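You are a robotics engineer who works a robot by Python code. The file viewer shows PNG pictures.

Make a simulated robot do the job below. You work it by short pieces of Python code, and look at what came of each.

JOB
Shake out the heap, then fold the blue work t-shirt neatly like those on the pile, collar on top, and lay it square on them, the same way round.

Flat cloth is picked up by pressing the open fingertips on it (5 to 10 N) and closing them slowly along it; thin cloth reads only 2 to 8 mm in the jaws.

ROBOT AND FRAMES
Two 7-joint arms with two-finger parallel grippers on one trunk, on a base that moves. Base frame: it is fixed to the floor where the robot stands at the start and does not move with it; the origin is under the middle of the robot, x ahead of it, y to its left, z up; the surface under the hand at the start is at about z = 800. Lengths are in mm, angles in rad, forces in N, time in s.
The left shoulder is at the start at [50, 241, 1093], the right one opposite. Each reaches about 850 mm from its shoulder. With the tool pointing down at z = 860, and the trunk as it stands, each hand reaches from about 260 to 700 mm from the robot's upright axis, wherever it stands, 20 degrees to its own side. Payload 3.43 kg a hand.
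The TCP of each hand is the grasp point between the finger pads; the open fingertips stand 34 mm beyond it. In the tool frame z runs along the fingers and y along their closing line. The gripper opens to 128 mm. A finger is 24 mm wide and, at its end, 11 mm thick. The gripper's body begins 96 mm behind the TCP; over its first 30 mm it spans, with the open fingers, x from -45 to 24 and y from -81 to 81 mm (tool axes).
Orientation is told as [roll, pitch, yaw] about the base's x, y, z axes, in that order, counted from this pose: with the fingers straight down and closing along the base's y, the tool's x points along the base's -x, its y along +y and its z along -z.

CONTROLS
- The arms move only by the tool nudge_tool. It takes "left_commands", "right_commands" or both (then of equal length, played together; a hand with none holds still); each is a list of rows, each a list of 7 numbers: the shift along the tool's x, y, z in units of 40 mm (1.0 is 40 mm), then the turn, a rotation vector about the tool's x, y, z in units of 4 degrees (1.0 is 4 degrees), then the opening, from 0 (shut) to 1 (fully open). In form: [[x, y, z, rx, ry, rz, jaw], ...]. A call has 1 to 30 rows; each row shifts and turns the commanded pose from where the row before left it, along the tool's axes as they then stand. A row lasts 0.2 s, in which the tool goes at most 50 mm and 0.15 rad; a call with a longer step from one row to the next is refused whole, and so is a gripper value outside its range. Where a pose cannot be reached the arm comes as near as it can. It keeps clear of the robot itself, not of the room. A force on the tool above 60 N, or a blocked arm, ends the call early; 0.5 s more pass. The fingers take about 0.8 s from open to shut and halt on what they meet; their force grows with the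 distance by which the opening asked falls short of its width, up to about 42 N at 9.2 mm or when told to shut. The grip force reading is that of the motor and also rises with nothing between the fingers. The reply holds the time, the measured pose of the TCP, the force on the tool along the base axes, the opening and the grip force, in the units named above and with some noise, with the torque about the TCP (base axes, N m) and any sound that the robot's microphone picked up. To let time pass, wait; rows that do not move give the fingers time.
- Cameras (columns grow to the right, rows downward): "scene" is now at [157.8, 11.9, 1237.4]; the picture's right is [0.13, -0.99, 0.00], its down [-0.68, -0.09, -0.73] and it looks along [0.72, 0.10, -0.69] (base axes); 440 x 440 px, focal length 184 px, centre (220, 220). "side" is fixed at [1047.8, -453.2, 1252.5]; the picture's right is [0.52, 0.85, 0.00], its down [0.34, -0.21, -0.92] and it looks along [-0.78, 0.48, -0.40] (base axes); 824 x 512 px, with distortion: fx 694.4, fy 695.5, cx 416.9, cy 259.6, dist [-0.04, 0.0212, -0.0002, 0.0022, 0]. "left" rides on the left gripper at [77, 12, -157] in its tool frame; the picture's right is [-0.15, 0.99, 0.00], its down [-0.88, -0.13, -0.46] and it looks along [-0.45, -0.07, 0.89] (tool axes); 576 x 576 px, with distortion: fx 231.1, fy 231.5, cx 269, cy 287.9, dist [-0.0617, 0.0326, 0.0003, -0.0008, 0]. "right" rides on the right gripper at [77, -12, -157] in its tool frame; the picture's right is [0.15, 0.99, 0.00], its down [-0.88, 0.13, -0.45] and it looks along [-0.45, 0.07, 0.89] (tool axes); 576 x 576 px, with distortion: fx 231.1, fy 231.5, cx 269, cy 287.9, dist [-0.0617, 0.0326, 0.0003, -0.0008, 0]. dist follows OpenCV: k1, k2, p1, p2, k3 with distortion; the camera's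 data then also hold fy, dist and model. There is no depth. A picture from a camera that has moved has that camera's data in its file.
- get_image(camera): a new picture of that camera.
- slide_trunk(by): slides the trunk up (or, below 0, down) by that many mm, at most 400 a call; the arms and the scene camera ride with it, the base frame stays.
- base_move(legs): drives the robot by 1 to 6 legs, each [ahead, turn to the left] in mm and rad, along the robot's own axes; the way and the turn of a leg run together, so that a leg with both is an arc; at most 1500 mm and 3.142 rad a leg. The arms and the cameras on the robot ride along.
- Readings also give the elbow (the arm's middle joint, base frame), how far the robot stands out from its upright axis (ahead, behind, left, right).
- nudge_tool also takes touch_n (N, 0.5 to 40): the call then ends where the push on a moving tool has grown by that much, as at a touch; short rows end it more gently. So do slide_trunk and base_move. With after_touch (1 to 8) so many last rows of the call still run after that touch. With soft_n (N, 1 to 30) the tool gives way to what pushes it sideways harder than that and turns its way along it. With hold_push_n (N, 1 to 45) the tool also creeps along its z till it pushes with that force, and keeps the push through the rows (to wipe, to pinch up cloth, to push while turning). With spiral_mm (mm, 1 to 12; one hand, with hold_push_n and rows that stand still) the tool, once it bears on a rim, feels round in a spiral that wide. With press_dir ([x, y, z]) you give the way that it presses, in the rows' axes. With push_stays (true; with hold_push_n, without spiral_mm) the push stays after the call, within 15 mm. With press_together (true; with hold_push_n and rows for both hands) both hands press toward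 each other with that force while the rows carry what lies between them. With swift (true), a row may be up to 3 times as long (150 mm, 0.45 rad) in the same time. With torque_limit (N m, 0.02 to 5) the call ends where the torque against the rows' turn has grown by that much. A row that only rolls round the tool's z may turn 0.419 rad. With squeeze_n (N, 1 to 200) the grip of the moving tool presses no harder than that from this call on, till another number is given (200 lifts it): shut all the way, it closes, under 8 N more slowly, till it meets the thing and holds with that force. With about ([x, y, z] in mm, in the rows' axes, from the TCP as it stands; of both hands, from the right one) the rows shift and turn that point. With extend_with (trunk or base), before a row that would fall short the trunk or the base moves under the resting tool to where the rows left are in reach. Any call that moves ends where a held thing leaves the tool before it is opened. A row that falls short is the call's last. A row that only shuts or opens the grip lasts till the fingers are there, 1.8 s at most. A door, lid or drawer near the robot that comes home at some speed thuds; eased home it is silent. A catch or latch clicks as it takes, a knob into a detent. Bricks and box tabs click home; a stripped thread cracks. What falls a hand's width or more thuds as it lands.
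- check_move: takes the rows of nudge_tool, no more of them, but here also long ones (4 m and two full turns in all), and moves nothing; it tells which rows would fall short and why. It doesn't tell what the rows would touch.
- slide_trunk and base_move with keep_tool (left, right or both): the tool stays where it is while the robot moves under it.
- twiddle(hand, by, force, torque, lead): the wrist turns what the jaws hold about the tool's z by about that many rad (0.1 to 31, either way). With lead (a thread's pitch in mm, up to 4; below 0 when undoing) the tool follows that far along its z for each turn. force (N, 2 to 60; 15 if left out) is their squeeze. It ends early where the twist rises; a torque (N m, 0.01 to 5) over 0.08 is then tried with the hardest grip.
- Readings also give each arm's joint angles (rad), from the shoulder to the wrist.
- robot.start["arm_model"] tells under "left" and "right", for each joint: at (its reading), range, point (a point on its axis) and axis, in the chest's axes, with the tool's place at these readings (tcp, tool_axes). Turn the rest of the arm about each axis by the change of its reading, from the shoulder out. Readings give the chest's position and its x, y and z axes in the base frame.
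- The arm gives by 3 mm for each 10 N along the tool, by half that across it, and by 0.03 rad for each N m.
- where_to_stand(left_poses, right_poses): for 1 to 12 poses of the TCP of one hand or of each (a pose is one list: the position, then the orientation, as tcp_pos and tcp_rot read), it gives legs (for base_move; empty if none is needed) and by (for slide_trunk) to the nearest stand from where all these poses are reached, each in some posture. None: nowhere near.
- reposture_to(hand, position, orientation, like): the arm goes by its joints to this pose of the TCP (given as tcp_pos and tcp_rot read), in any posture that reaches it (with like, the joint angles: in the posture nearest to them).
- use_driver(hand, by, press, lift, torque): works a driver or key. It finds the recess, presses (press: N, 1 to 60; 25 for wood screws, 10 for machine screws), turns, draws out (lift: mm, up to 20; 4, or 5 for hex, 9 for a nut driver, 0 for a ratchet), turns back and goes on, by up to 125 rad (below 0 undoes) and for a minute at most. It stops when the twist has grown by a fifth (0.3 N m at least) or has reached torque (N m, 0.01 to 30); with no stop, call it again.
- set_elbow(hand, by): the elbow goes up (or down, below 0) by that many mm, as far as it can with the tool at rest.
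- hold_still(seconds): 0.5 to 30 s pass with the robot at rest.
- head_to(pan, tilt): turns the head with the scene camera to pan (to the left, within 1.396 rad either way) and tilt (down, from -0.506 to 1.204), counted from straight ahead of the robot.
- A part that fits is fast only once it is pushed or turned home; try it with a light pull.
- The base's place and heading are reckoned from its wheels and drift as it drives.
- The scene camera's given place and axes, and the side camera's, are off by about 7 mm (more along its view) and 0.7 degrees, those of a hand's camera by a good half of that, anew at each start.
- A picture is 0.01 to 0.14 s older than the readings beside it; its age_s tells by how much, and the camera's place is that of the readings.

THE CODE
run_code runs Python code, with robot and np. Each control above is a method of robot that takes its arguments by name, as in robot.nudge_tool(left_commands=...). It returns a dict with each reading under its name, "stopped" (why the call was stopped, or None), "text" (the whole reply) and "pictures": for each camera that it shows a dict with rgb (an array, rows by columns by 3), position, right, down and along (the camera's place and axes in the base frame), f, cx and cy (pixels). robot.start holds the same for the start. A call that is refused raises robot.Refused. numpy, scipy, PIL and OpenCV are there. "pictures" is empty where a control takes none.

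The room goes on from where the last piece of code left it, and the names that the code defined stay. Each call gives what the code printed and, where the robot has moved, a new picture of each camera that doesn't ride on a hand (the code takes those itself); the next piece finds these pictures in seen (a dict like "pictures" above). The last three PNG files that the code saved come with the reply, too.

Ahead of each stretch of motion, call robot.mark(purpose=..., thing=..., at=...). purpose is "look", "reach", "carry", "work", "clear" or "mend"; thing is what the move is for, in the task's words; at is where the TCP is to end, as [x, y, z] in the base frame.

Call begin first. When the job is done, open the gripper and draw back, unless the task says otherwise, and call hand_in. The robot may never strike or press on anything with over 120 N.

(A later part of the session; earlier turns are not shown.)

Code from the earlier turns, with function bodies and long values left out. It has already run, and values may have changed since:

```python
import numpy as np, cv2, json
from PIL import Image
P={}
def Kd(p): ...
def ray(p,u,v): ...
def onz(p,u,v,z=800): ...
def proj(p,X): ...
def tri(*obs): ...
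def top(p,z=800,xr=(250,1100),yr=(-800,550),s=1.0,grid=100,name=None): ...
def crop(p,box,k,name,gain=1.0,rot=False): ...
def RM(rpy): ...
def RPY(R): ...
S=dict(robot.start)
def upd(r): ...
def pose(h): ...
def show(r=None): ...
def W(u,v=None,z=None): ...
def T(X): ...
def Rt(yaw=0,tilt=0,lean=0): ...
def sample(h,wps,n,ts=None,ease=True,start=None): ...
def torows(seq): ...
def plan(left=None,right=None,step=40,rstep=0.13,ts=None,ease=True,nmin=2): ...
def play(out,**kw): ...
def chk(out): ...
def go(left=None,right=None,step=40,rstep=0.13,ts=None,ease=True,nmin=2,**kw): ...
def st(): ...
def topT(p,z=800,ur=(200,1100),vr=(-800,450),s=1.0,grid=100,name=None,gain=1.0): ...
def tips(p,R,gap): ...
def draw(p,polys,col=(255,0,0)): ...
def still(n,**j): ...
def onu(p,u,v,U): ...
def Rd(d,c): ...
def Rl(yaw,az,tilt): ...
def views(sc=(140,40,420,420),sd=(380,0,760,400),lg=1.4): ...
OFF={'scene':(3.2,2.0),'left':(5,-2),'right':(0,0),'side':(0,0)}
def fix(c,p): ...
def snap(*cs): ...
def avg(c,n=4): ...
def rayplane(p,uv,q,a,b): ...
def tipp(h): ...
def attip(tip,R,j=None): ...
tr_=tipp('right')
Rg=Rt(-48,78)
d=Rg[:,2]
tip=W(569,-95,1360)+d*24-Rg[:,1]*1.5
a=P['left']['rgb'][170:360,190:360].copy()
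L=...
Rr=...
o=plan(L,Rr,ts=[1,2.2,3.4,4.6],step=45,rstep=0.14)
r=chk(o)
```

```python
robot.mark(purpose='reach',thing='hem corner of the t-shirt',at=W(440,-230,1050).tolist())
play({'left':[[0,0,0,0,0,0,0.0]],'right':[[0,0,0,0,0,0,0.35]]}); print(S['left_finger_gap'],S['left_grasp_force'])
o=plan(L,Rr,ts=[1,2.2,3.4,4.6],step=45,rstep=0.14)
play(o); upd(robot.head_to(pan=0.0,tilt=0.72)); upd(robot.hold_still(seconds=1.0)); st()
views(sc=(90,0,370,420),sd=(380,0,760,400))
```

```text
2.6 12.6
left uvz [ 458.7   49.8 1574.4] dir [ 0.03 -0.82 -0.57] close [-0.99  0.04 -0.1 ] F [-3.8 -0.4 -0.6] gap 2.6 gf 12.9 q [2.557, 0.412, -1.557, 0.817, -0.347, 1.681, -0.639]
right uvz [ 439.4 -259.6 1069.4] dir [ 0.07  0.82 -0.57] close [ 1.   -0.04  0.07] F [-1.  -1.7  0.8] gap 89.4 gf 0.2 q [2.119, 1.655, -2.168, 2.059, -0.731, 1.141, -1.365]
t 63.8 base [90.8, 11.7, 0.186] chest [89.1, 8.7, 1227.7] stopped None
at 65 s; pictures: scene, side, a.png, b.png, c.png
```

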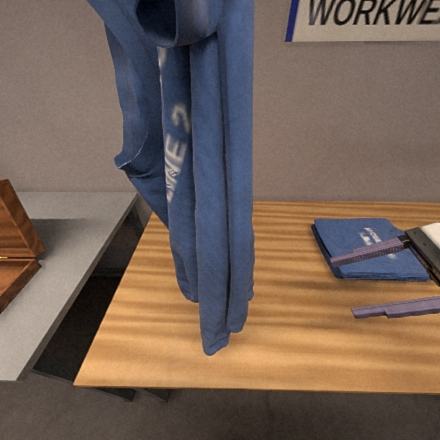

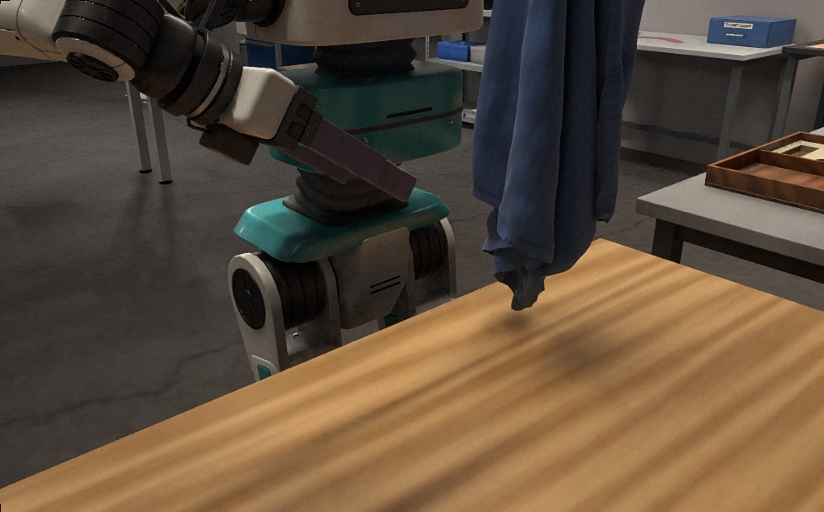

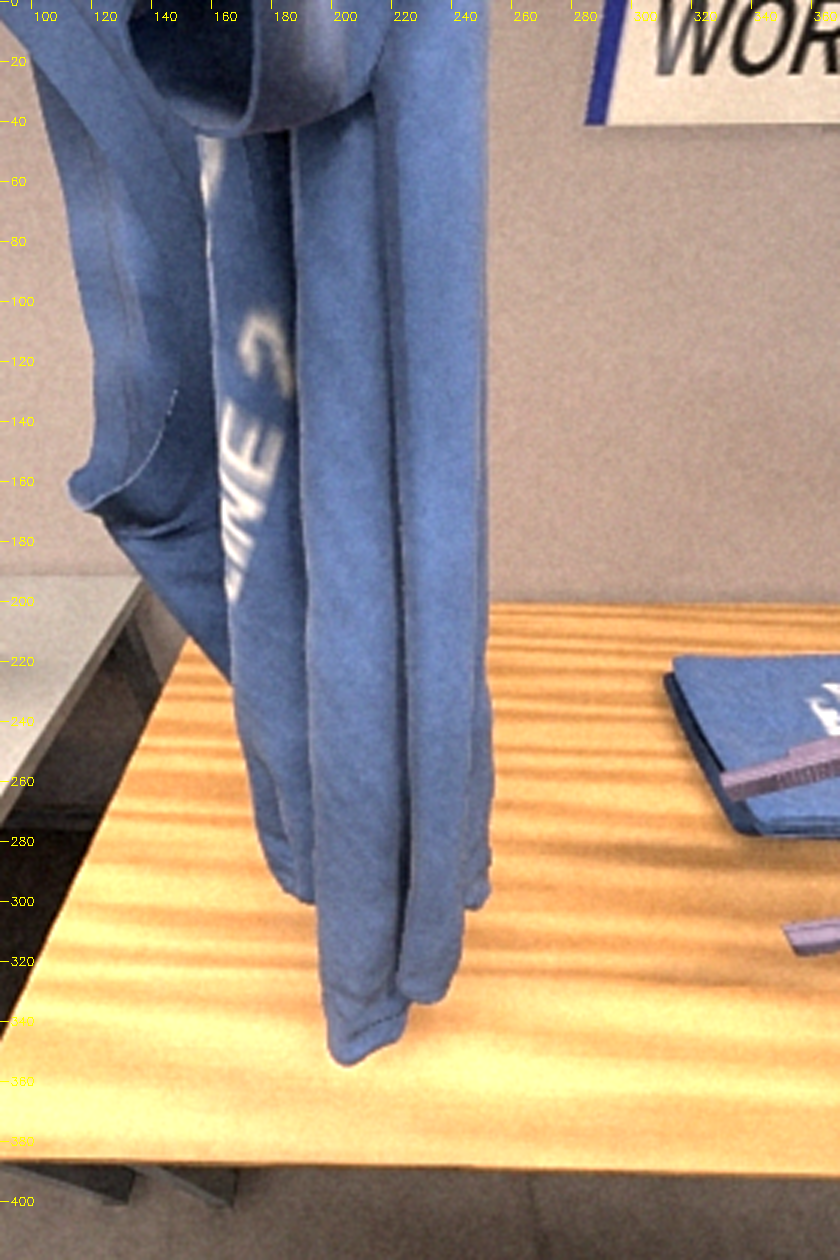

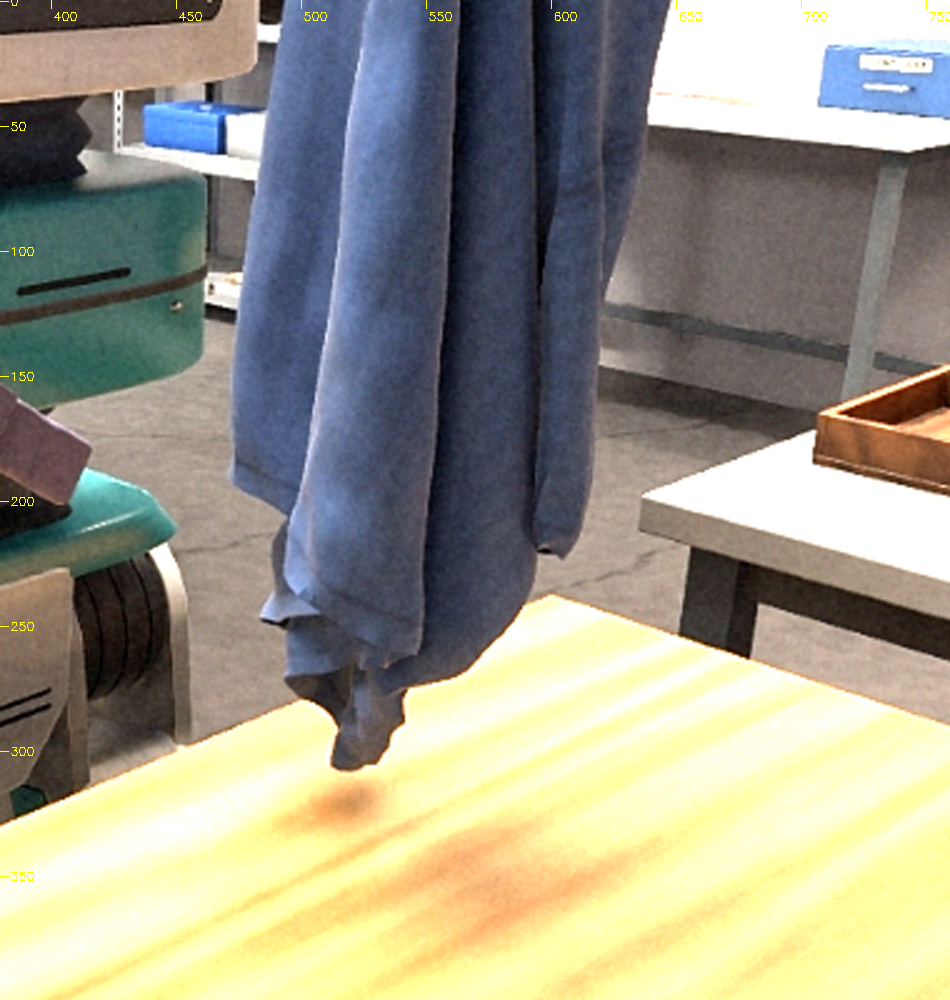

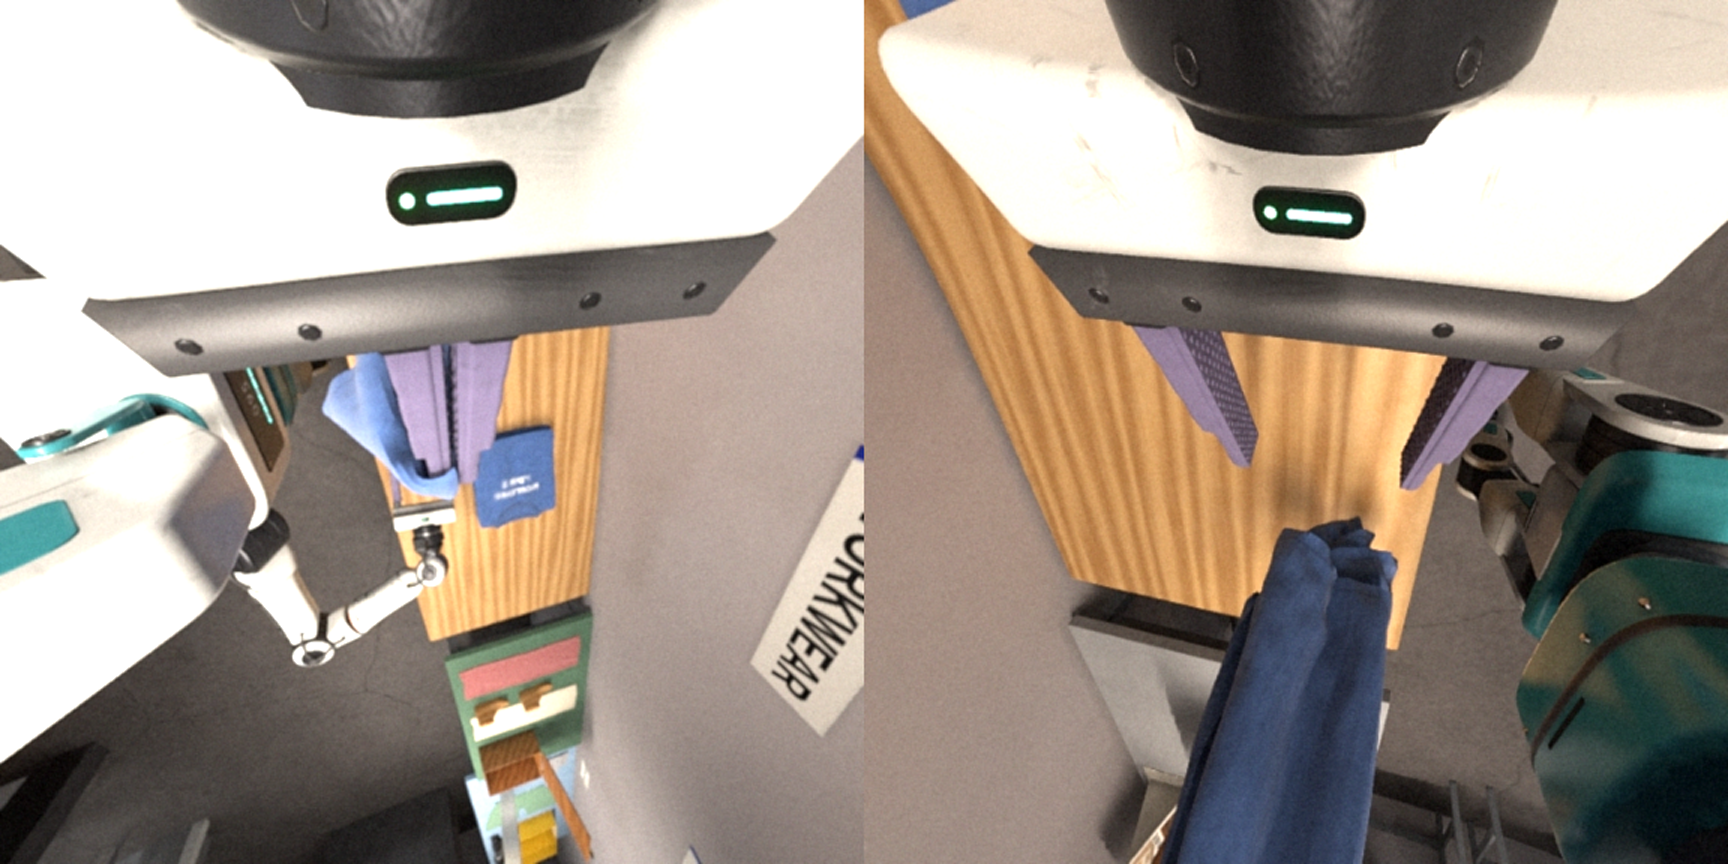

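```python
for c in ['scene','side','right']: avg(c,8)
def crop(p,box,k,name,gain=1.0,rot=False,clahe=0):
    im=p['rgb'][box[1]:box[3],box[0]:box[2]]
    im=np.clip(im.astype(float)*gain,0,255).astype(np.uint8)
    im=cv2.resize(im,None,fx=k,fy=k,interpolation=cv2.INTER_CUBIC)
    if clahe:
        lab=cv2.cvtColor(im,cv2.COLOR_RGB2LAB); lab[...,0]=cv2.createCLAHE(clahe,(4,4)).apply(lab[...,0]); im=cv2.cvtColor(lab,cv2.COLOR_LAB2RGB)
    step=20 if k>=3 else 50
    for u in range(int(np.ceil(box[0]/step)*step),box[2],step):
        c=int((u-box[0]+.5)*k); cv2.line(im,(c,0),(c,8),(255,255,0),1); cv2.putText(im,str(u),(c+2,20),0,0.4,(255,255,0),1)
    for v in range(int(np.ceil(box[1]/step)*step),box[3],step):
        c=int((v-box[1]+.5)*k); cv2.line(im,(0,c),(8,c),(255,255,0),1); cv2.putText(im,str(v),(10,c+4),0,0.4,(255,255,0),1)
    Image.fromarray(im).save(name)
crop(P['side'],(450,60,640,325),5,'a.png',2.4,clahe=2)
crop(P['right'],(200,60,350,250),7,'b.png',2.0,clahe=2)
crop(P['scene'],(165,230,275,365),9,'c.png',1.5,clahe=2)
```

```text
at 66 s; pictures: a.png, b.png, c.png
```

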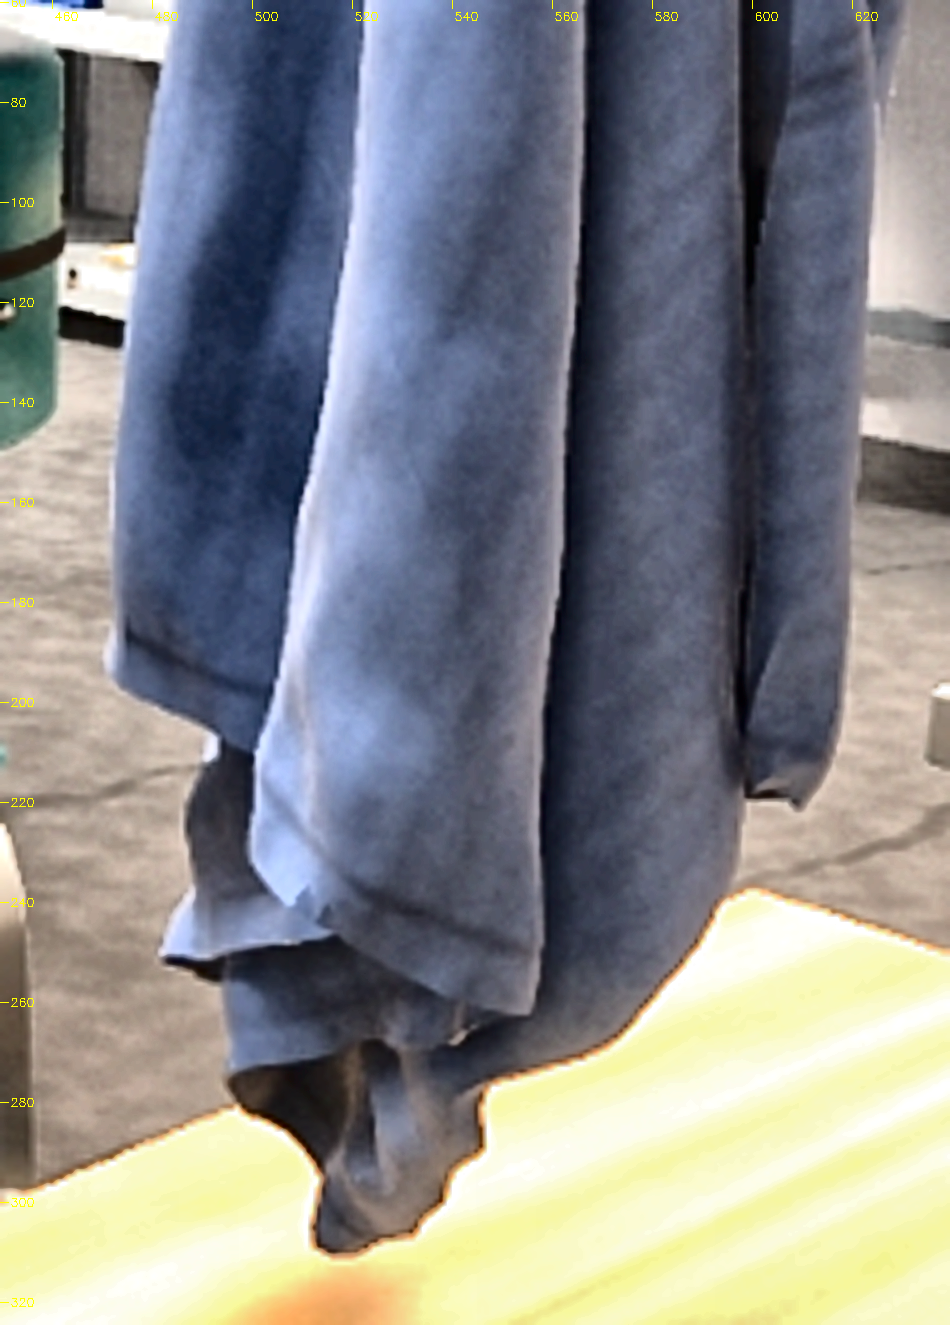

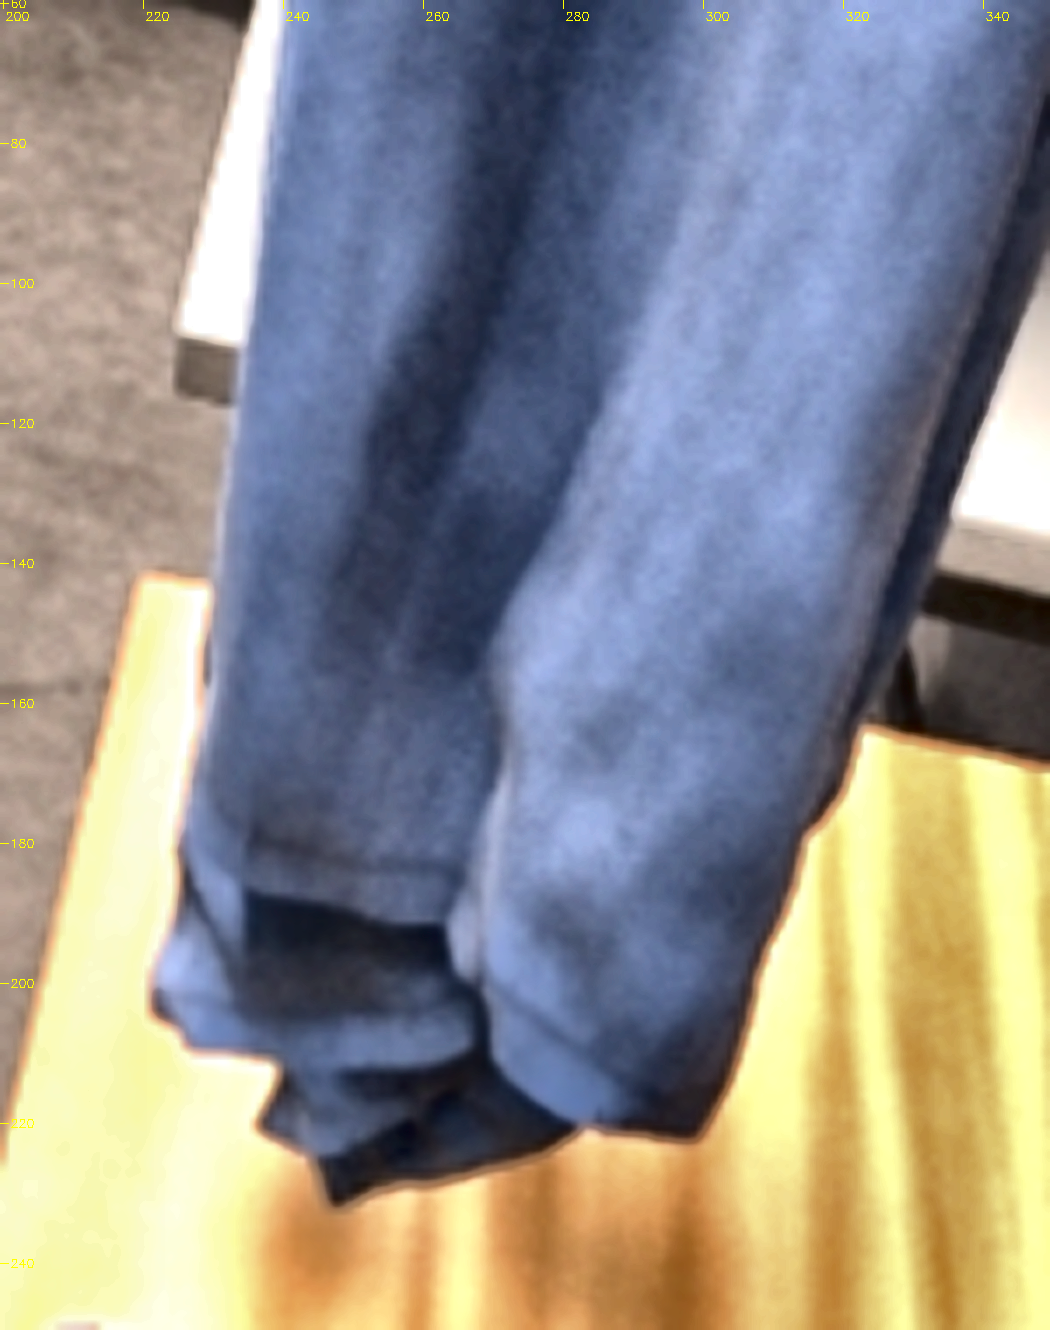

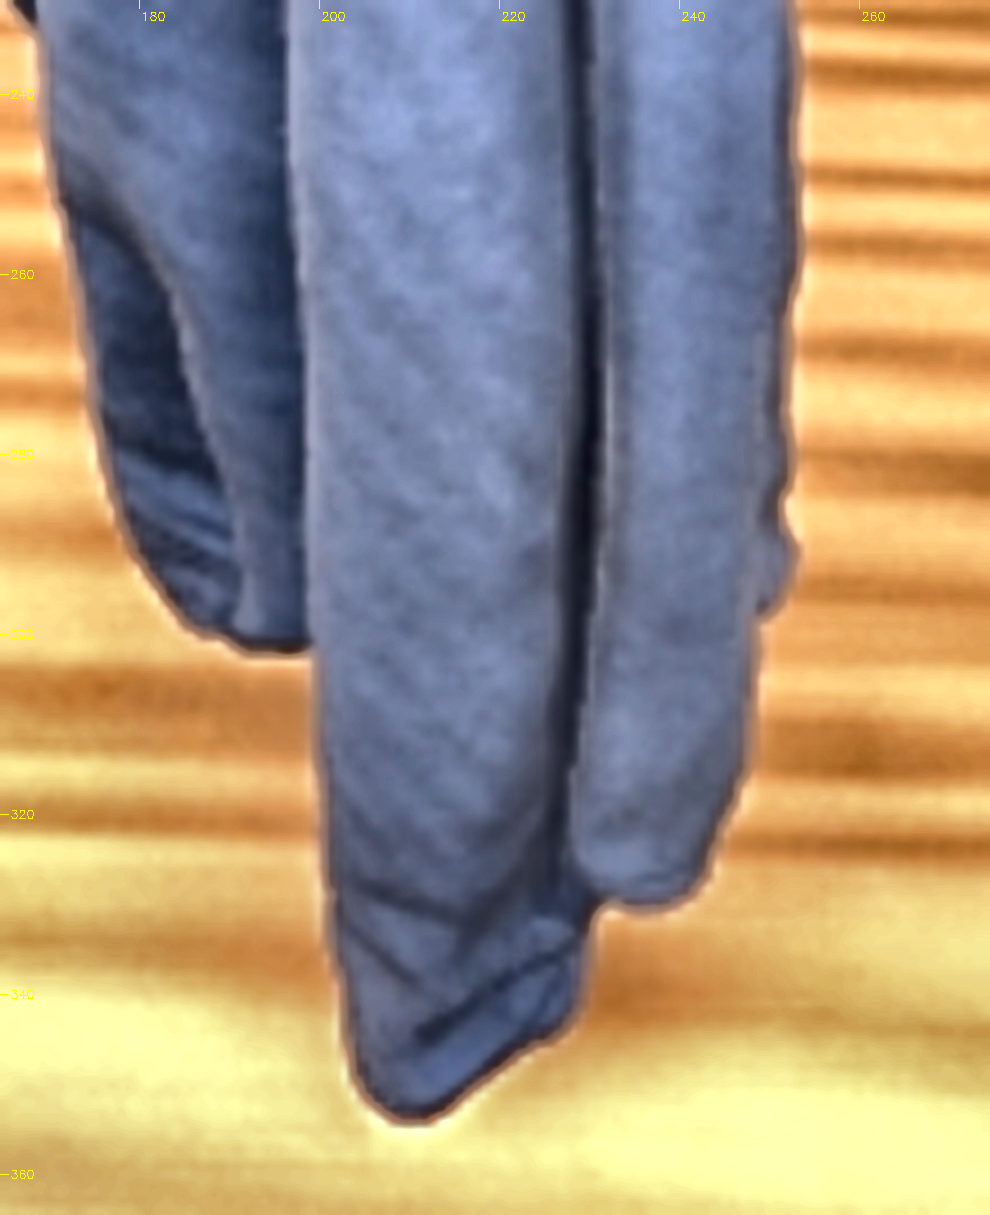

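```python
OFF['side']=(4.5,-4.5)
for c in ['side']: avg(c,8)
tl_=tipp('left'); print(T(tl_))
print('chk side', proj(P['side'],np.vstack(tips(*pose('right'),S['right_finger_gap']))).round(0).tolist())
for nm,a,b in (('A',(474,197),(235,187)),('A2',(493,206),(255,191.5)),('B',(502,237),(266,199)),('B2',(516,245),(271,211)),('C',(538,257),(284,220)),('D',(555,262),(299,222)),('E',(482,252),(221.5,203)),('F',(495,276),(236.5,220)),('low',(516,311),(247,231))):
    X,e=tri((P['side'],*a),(P['right'],*b)); print(nm,T(X).round(0),np.round(e,1),'dist',np.linalg.norm(X-tl_).round(0),'scene',proj(P['scene'],X).round(0))
crop(P['right'],(200,0,400,230),5,'b.png',2.0,clahe=4)
crop(P['side'],(460,0,640,270),5,'a.png',2.4,clahe=5)
```

```text
[ 459.56451557   21.87877115 1554.95208509]
chk side [[351.0, 184.0], [361.0, 162.0], [355.0, 161.0], [345.0, 182.0], [405.0, 200.0], [415.0, 176.0], [423.0, 178.0], [412.0, 202.0]]
A [397. -55. 983.] [1.8 1.8] dist 581.0 scene [[248. 321.]]
A2 [427. -53. 979.] [2.3 2.3] dist 581.0 scene [[246. 306.]]
B [446. -46. 952.] [11.8 11.8] dist 607.0 scene [[241. 304.]]
B2 [460. -45. 938.] [3.2 3.2] dist 620.0 scene [[240. 300.]]
C [488. -42. 927.] [1.7 1.7] dist 632.0 scene [[238. 292.]]
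D [515. -44. 931.] [1.4 1.4] dist 630.0 scene [[238. 282.]]
E [370.  -2. 891.] [7.3 7.3] dist 671.0 scene [[222. 350.]]
F [403. -14. 868.] [4.4 4.4] dist 690.0 scene [[227. 337.]]
low [427.   4. 821.] [4.9 4.9] dist 735.0 scene [[220. 332.]]
at 66 s; pictures: b.png, a.png
```

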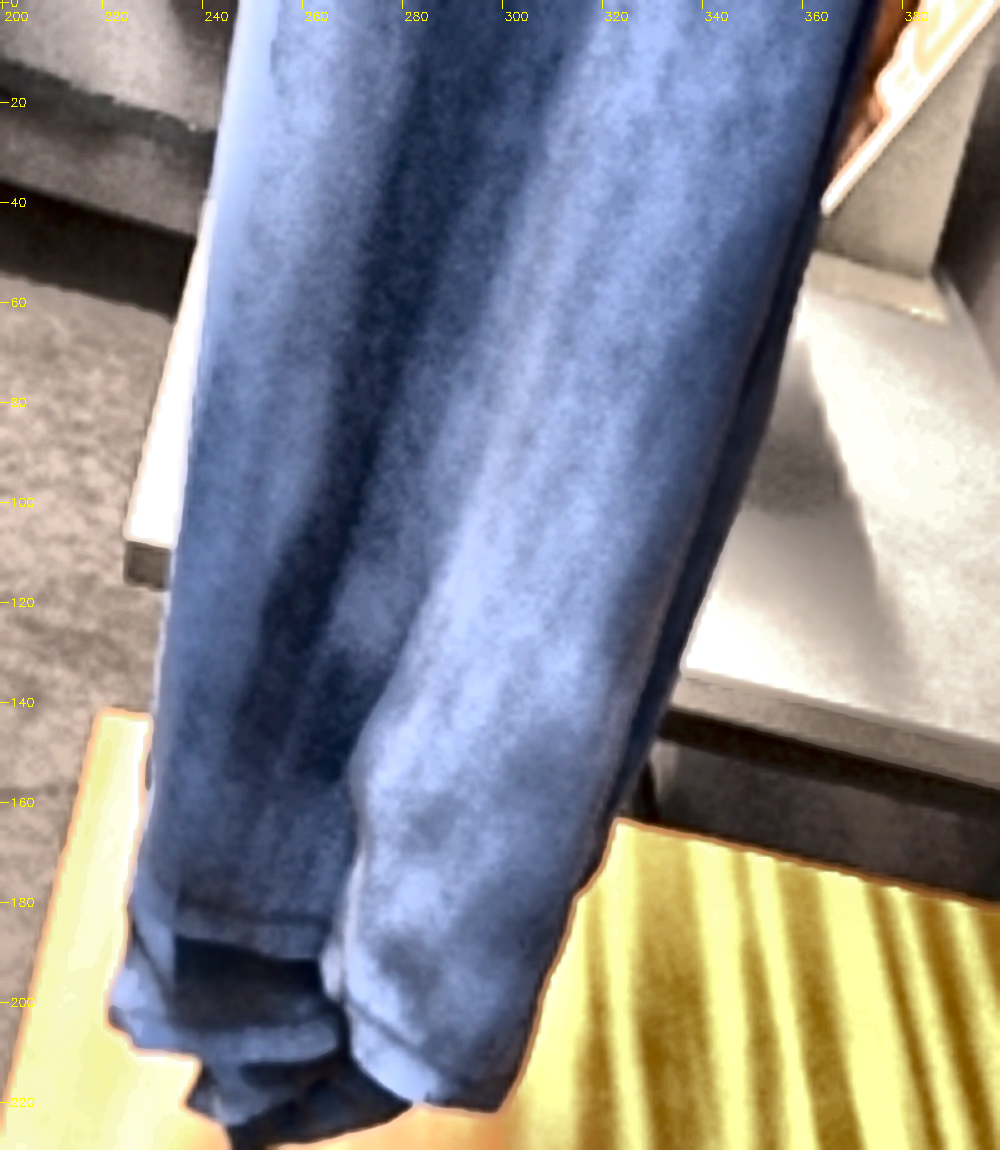

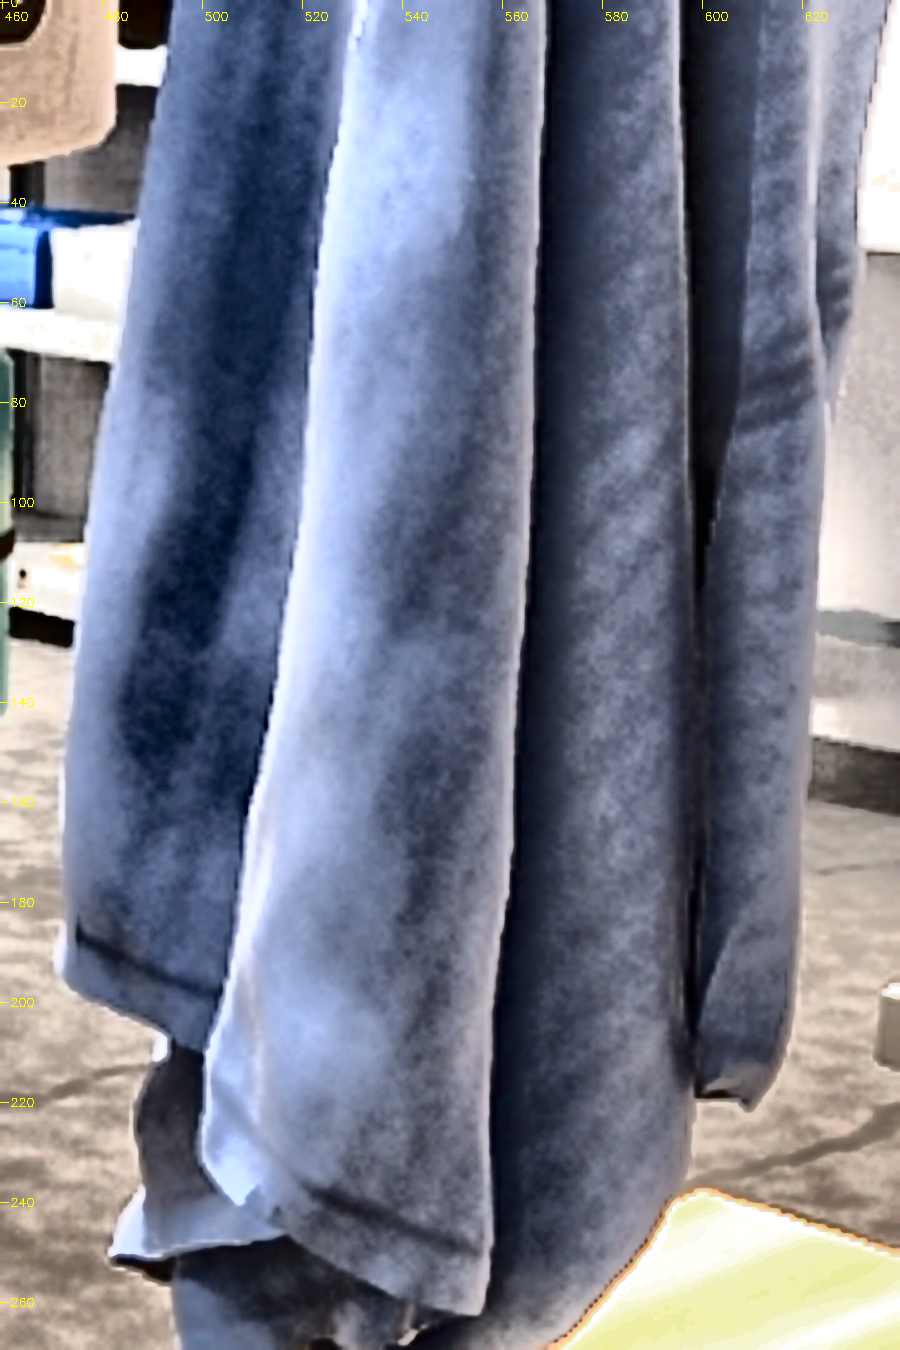

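```python
Rg=Rl(-110,70,62); d=Rg[:,2]
L=[attip(W(540,0,1555),Rl(130,-43,55),0)]
Rr=[attip(W(550,-99,1000)-d*75,Rg,0.45)]
o=plan(L,Rr,step=15,rstep=0.07); r=chk(o)
if 'every row' in r['text']:
    play(o); upd(robot.hold_still(seconds=2)); st()
    for c in ['scene','side','right']: avg(c,3)
    crop(P['scene'],(180,180,330,330),7,'a.png',1.6,clahe=1.5)
    crop(P['right'],(180,120,360,330),6,'b.png',1.8,clahe=1.5)
    crop(P['side'],(440,120,680,400),4,'c.png',2.2,clahe=1.5)
```

```text
14 rows: every row is in reach
left uvz [ 519.1   18.8 1574.2] dir [ 0.6  -0.56 -0.57] close [-0.73 -0.68 -0.1 ] F [-2.  -1.1  0.8] gap 2.6 gf 13.2 q [2.758, 0.365, -1.721, 1.077, -0.799, 1.335, 0.073]
right uvz [ 517.1 -189.2 1051.3] dir [ 0.3   0.83 -0.47] close [ 0.94 -0.34  0.01] F [-1.5 -1.4 -0.1] gap 59.4 gf 0.1 q [1.97, 1.412, -2.229, 2.094, -0.609, 0.553, -1.255]
t 71.1 base [90.8, 11.7, 0.186] chest [89.1, 8.7, 1227.2] stopped None
at 73 s; pictures: scene, side, a.png, b.png, c.png
```

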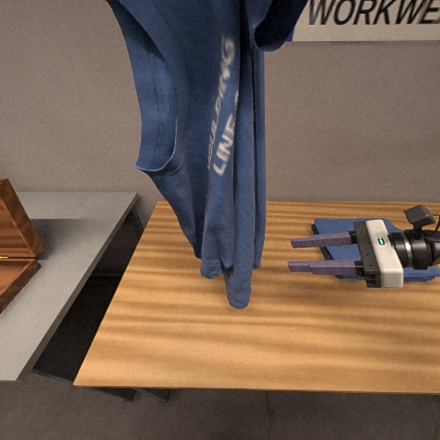

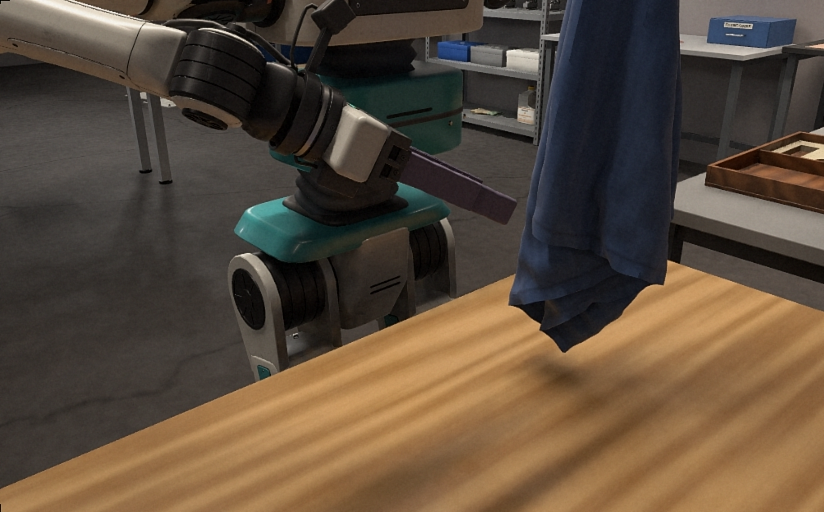

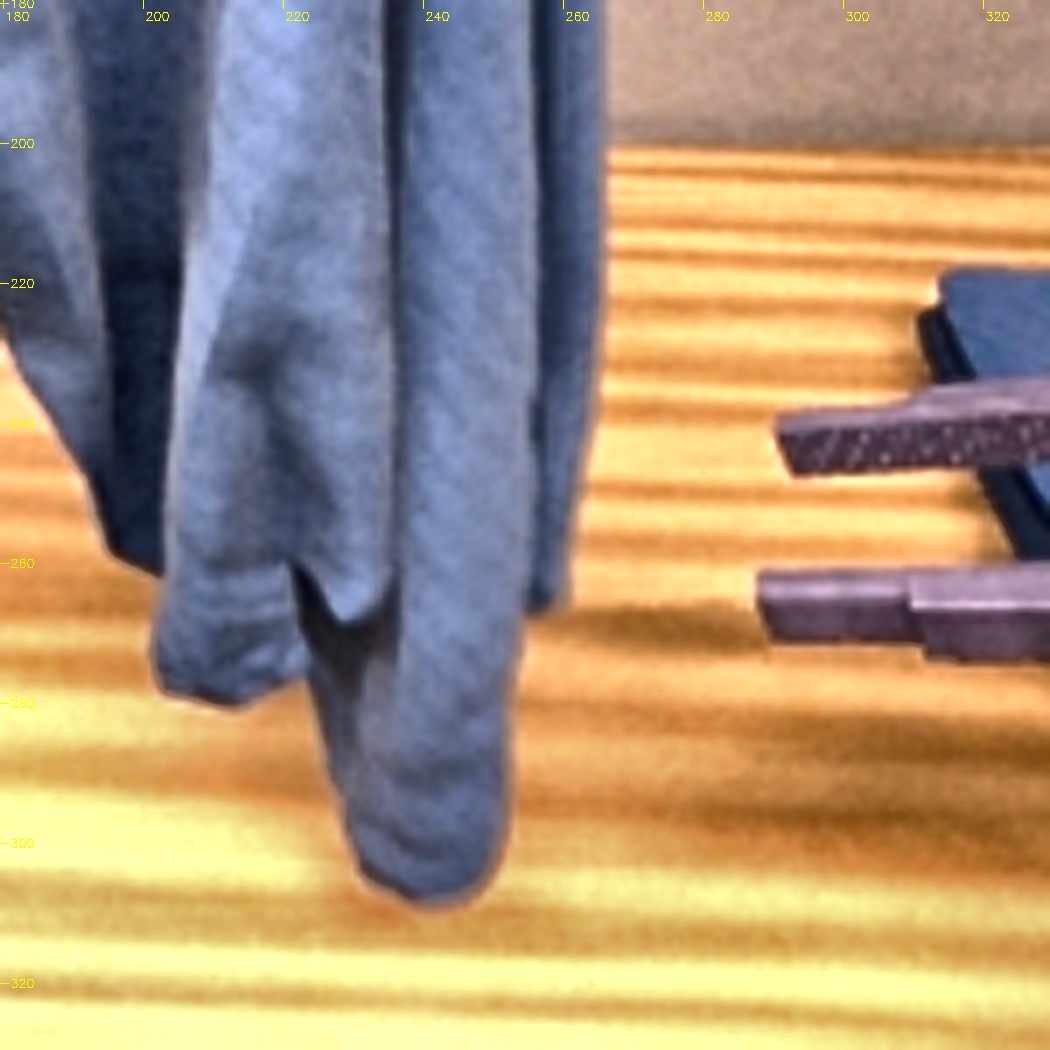

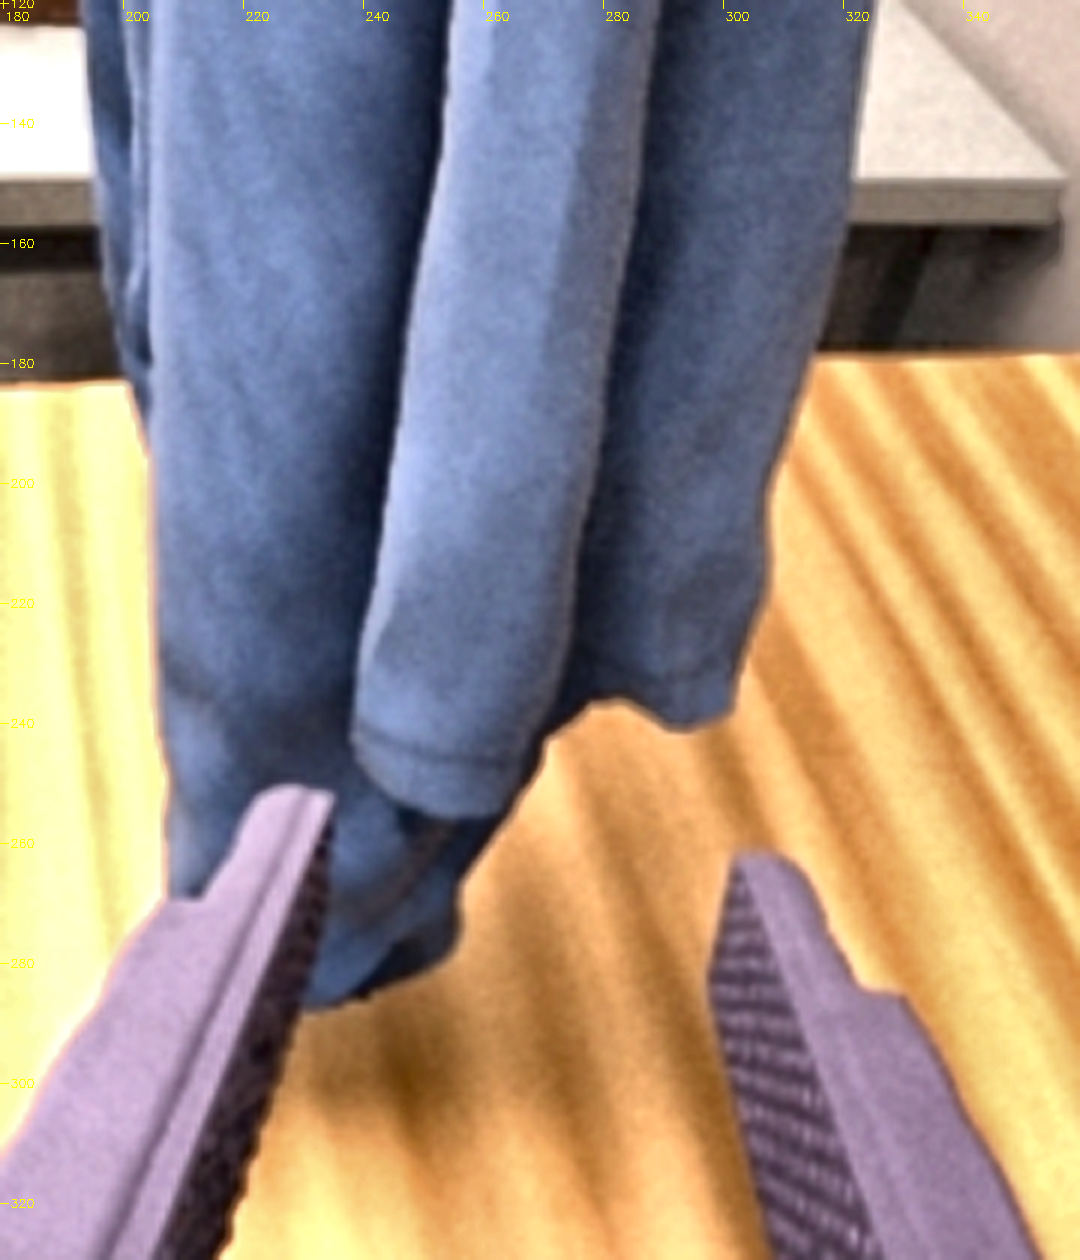

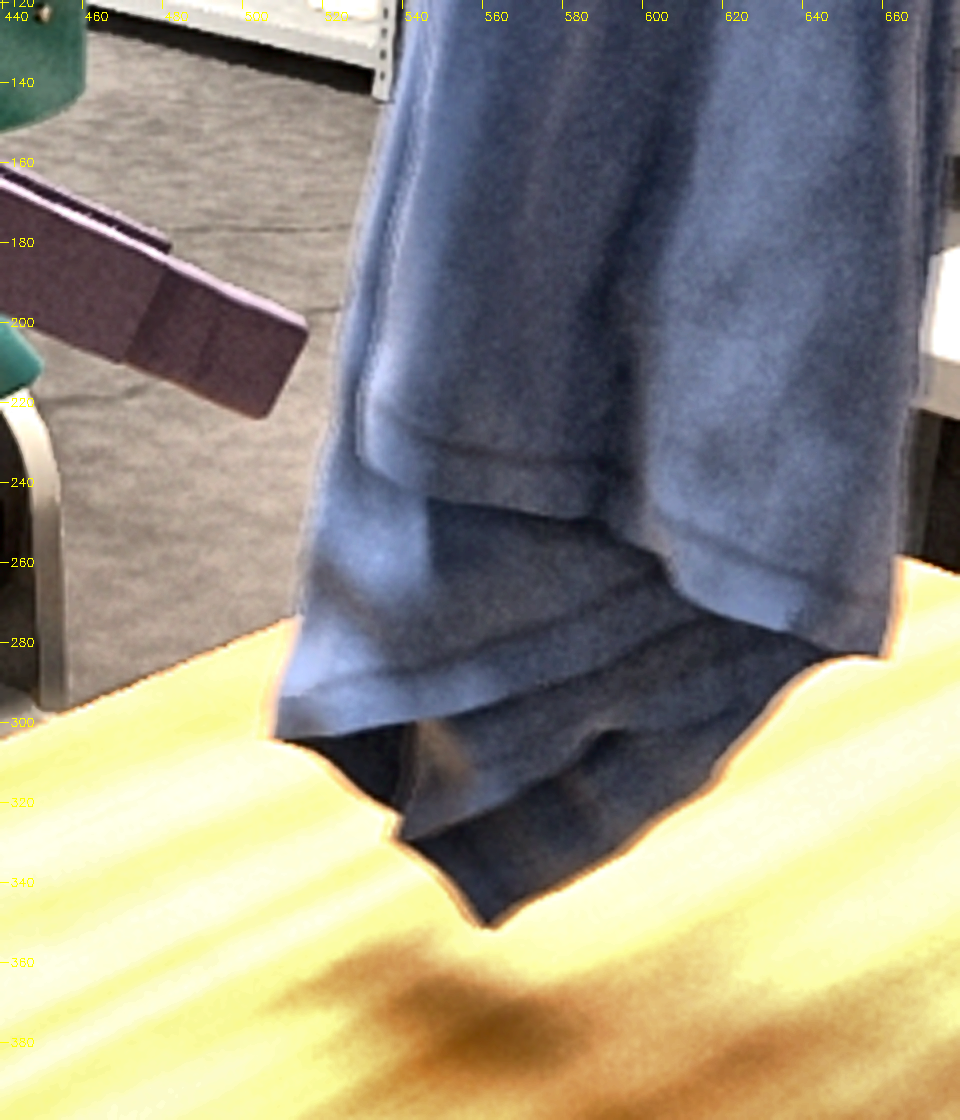

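```python
snap()
for nm,a,b in (('A',(546,245),(264,254)),('crest',(531,236),(250,254)),('crest2',(529,230),(240,246))):
    X,e=tri((P['side'],*a),(P['right'],*b)); print(nm,T(X).round(0),np.round(e,1),proj(P['scene'],X).round(0))
X,e=tri((P['side'],535,240),(P['right'],254,254),(P['scene'],259,266)); print(T(X),e)
tip=X+d*24+W(0,0,24)
tp=tips(tip-34*d,Rg,50)
print(T(tip))
crop(draw(P['right'],tp),(180,150,360,330),5,'b.png',1.8)
crop(draw(P['side'],tp+tips(*pose('right'),59)),(440,120,680,400),3,'c.png',2.2)
crop(draw(P['scene'],tp+tips(*pose('right'),59)),(180,180,330,330),5,'a.png',1.6)
```

```text
A [ 547. -100.  981.] [3.7 3.7] [[260. 260.]]
crest [ 529. -102.  986.] [3.8 3.8] [[262. 265.]]
crest2 [518. -92. 988.] [5.4 5.4] [[259. 268.]]
[532.3766923  -96.87758152 979.84793906] [4.631381313204509, 5.469807223774753, 2.4511962781656402]
[539.624353   -76.96479742 992.58062156]
at 73 s; pictures: b.png, c.png, a.png
```

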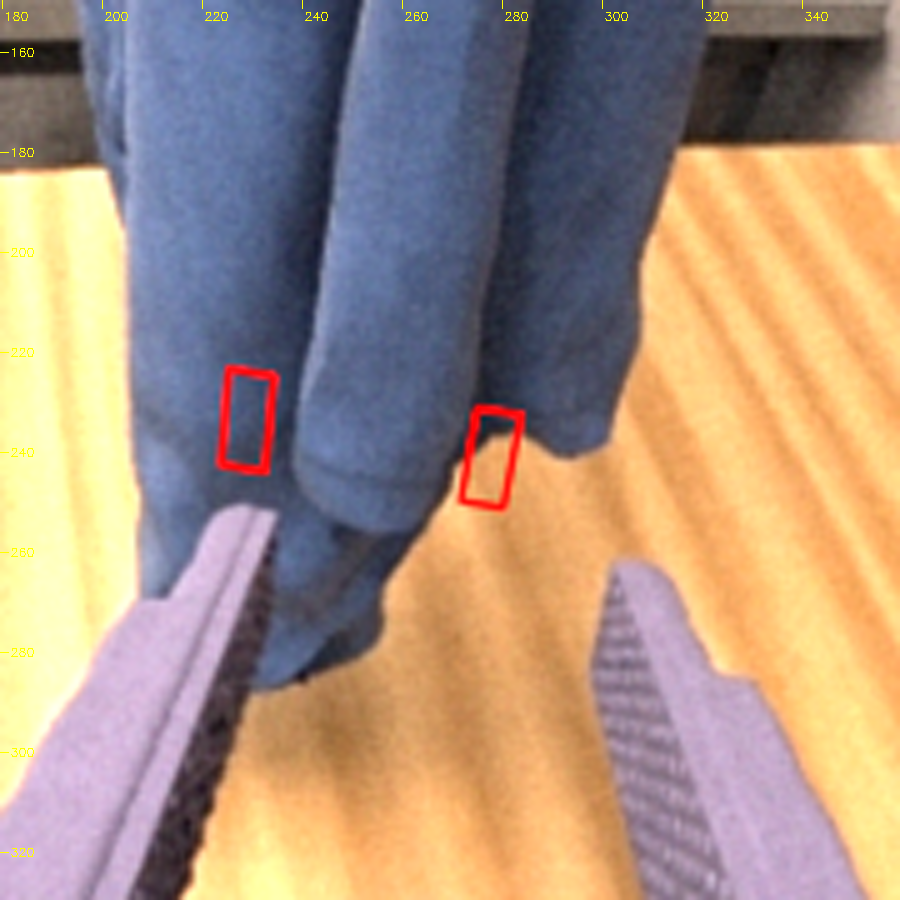

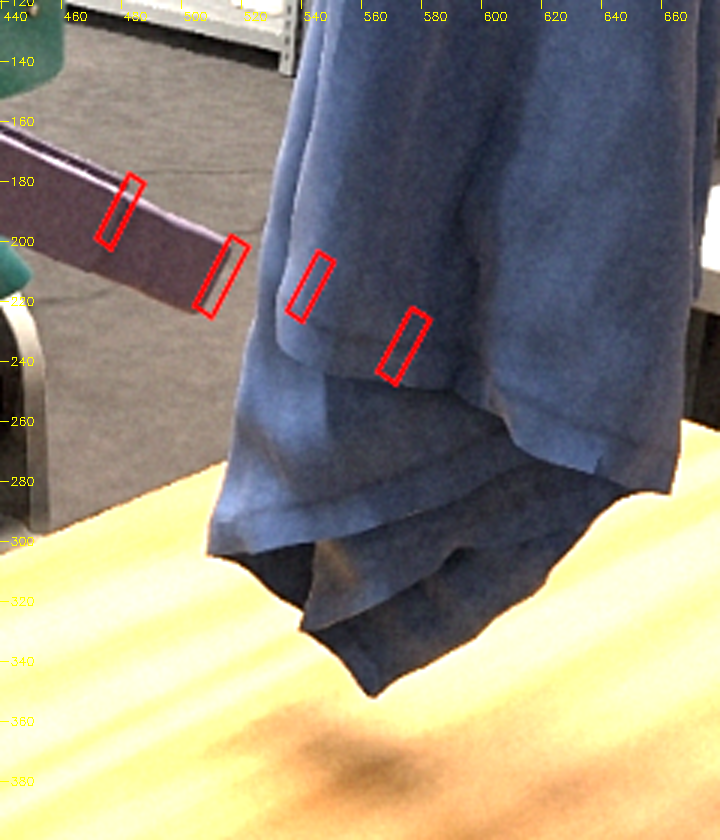

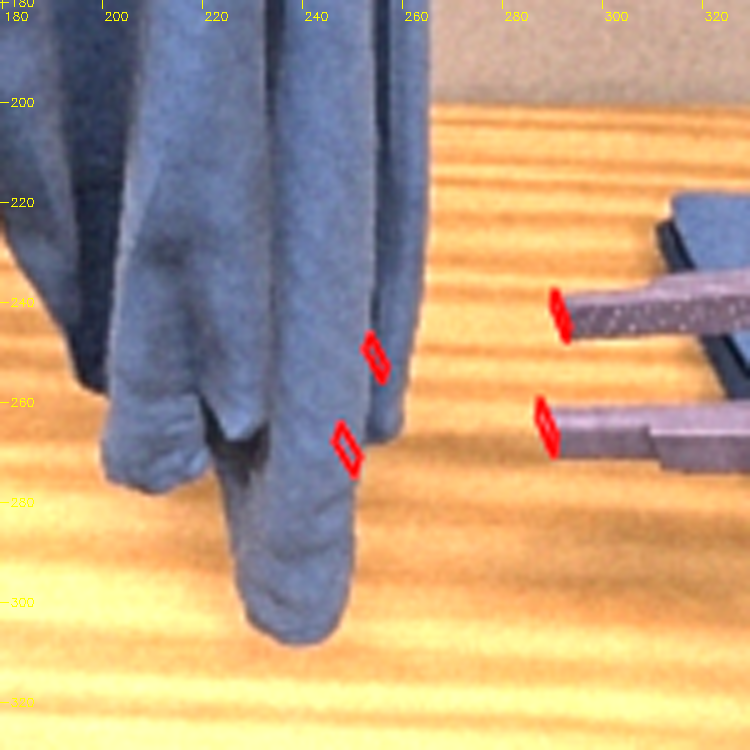

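```python
tip=W(542,-76,998)
go(None,[attip(tip,Rg,0.39)],step=18)
snap('right'); a=P['right']['rgb'][170:360,180:350].copy()
play({'right':[[0,0,0,0,0,0,0.15],[0,0,0,0,0,0,0.0]]}); st()
for c in ['side','right']: avg(c,2)
crop(P['side'],(440,120,680,400),3,'b.png',2.2)
Image.fromarray(cv2.resize(np.clip(np.hstack([a,P['right']['rgb'][170:360,180:350]])*1.6,0,255).astype(np.uint8),None,fx=4.5,fy=4.5,interpolation=cv2.INTER_CUBIC)).save('c.png')
```

```text
left uvz [ 519.1   18.8 1574.2] dir [ 0.6  -0.56 -0.57] close [-0.73 -0.68 -0.1 ] F [-2.1 -1.1  0.6] gap 2.6 gf 12.6 q [2.758, 0.365, -1.721, 1.077, -0.799, 1.335, 0.073]
right uvz [ 532.1 -103.5 1014.6] dir [ 0.3   0.83 -0.47] close [ 0.94 -0.34 -0.  ] F [-1.9 -2.1  2. ] gap 2.6 gf 19.2 q [1.778, 1.114, -2.178, 2.096, -0.552, 0.222, -1.251]
t 85.1 base [90.8, 11.7, 0.186] chest [89.1, 8.7, 1227.2] stopped None
at 85 s; pictures: scene, side, b.png, c.png
```

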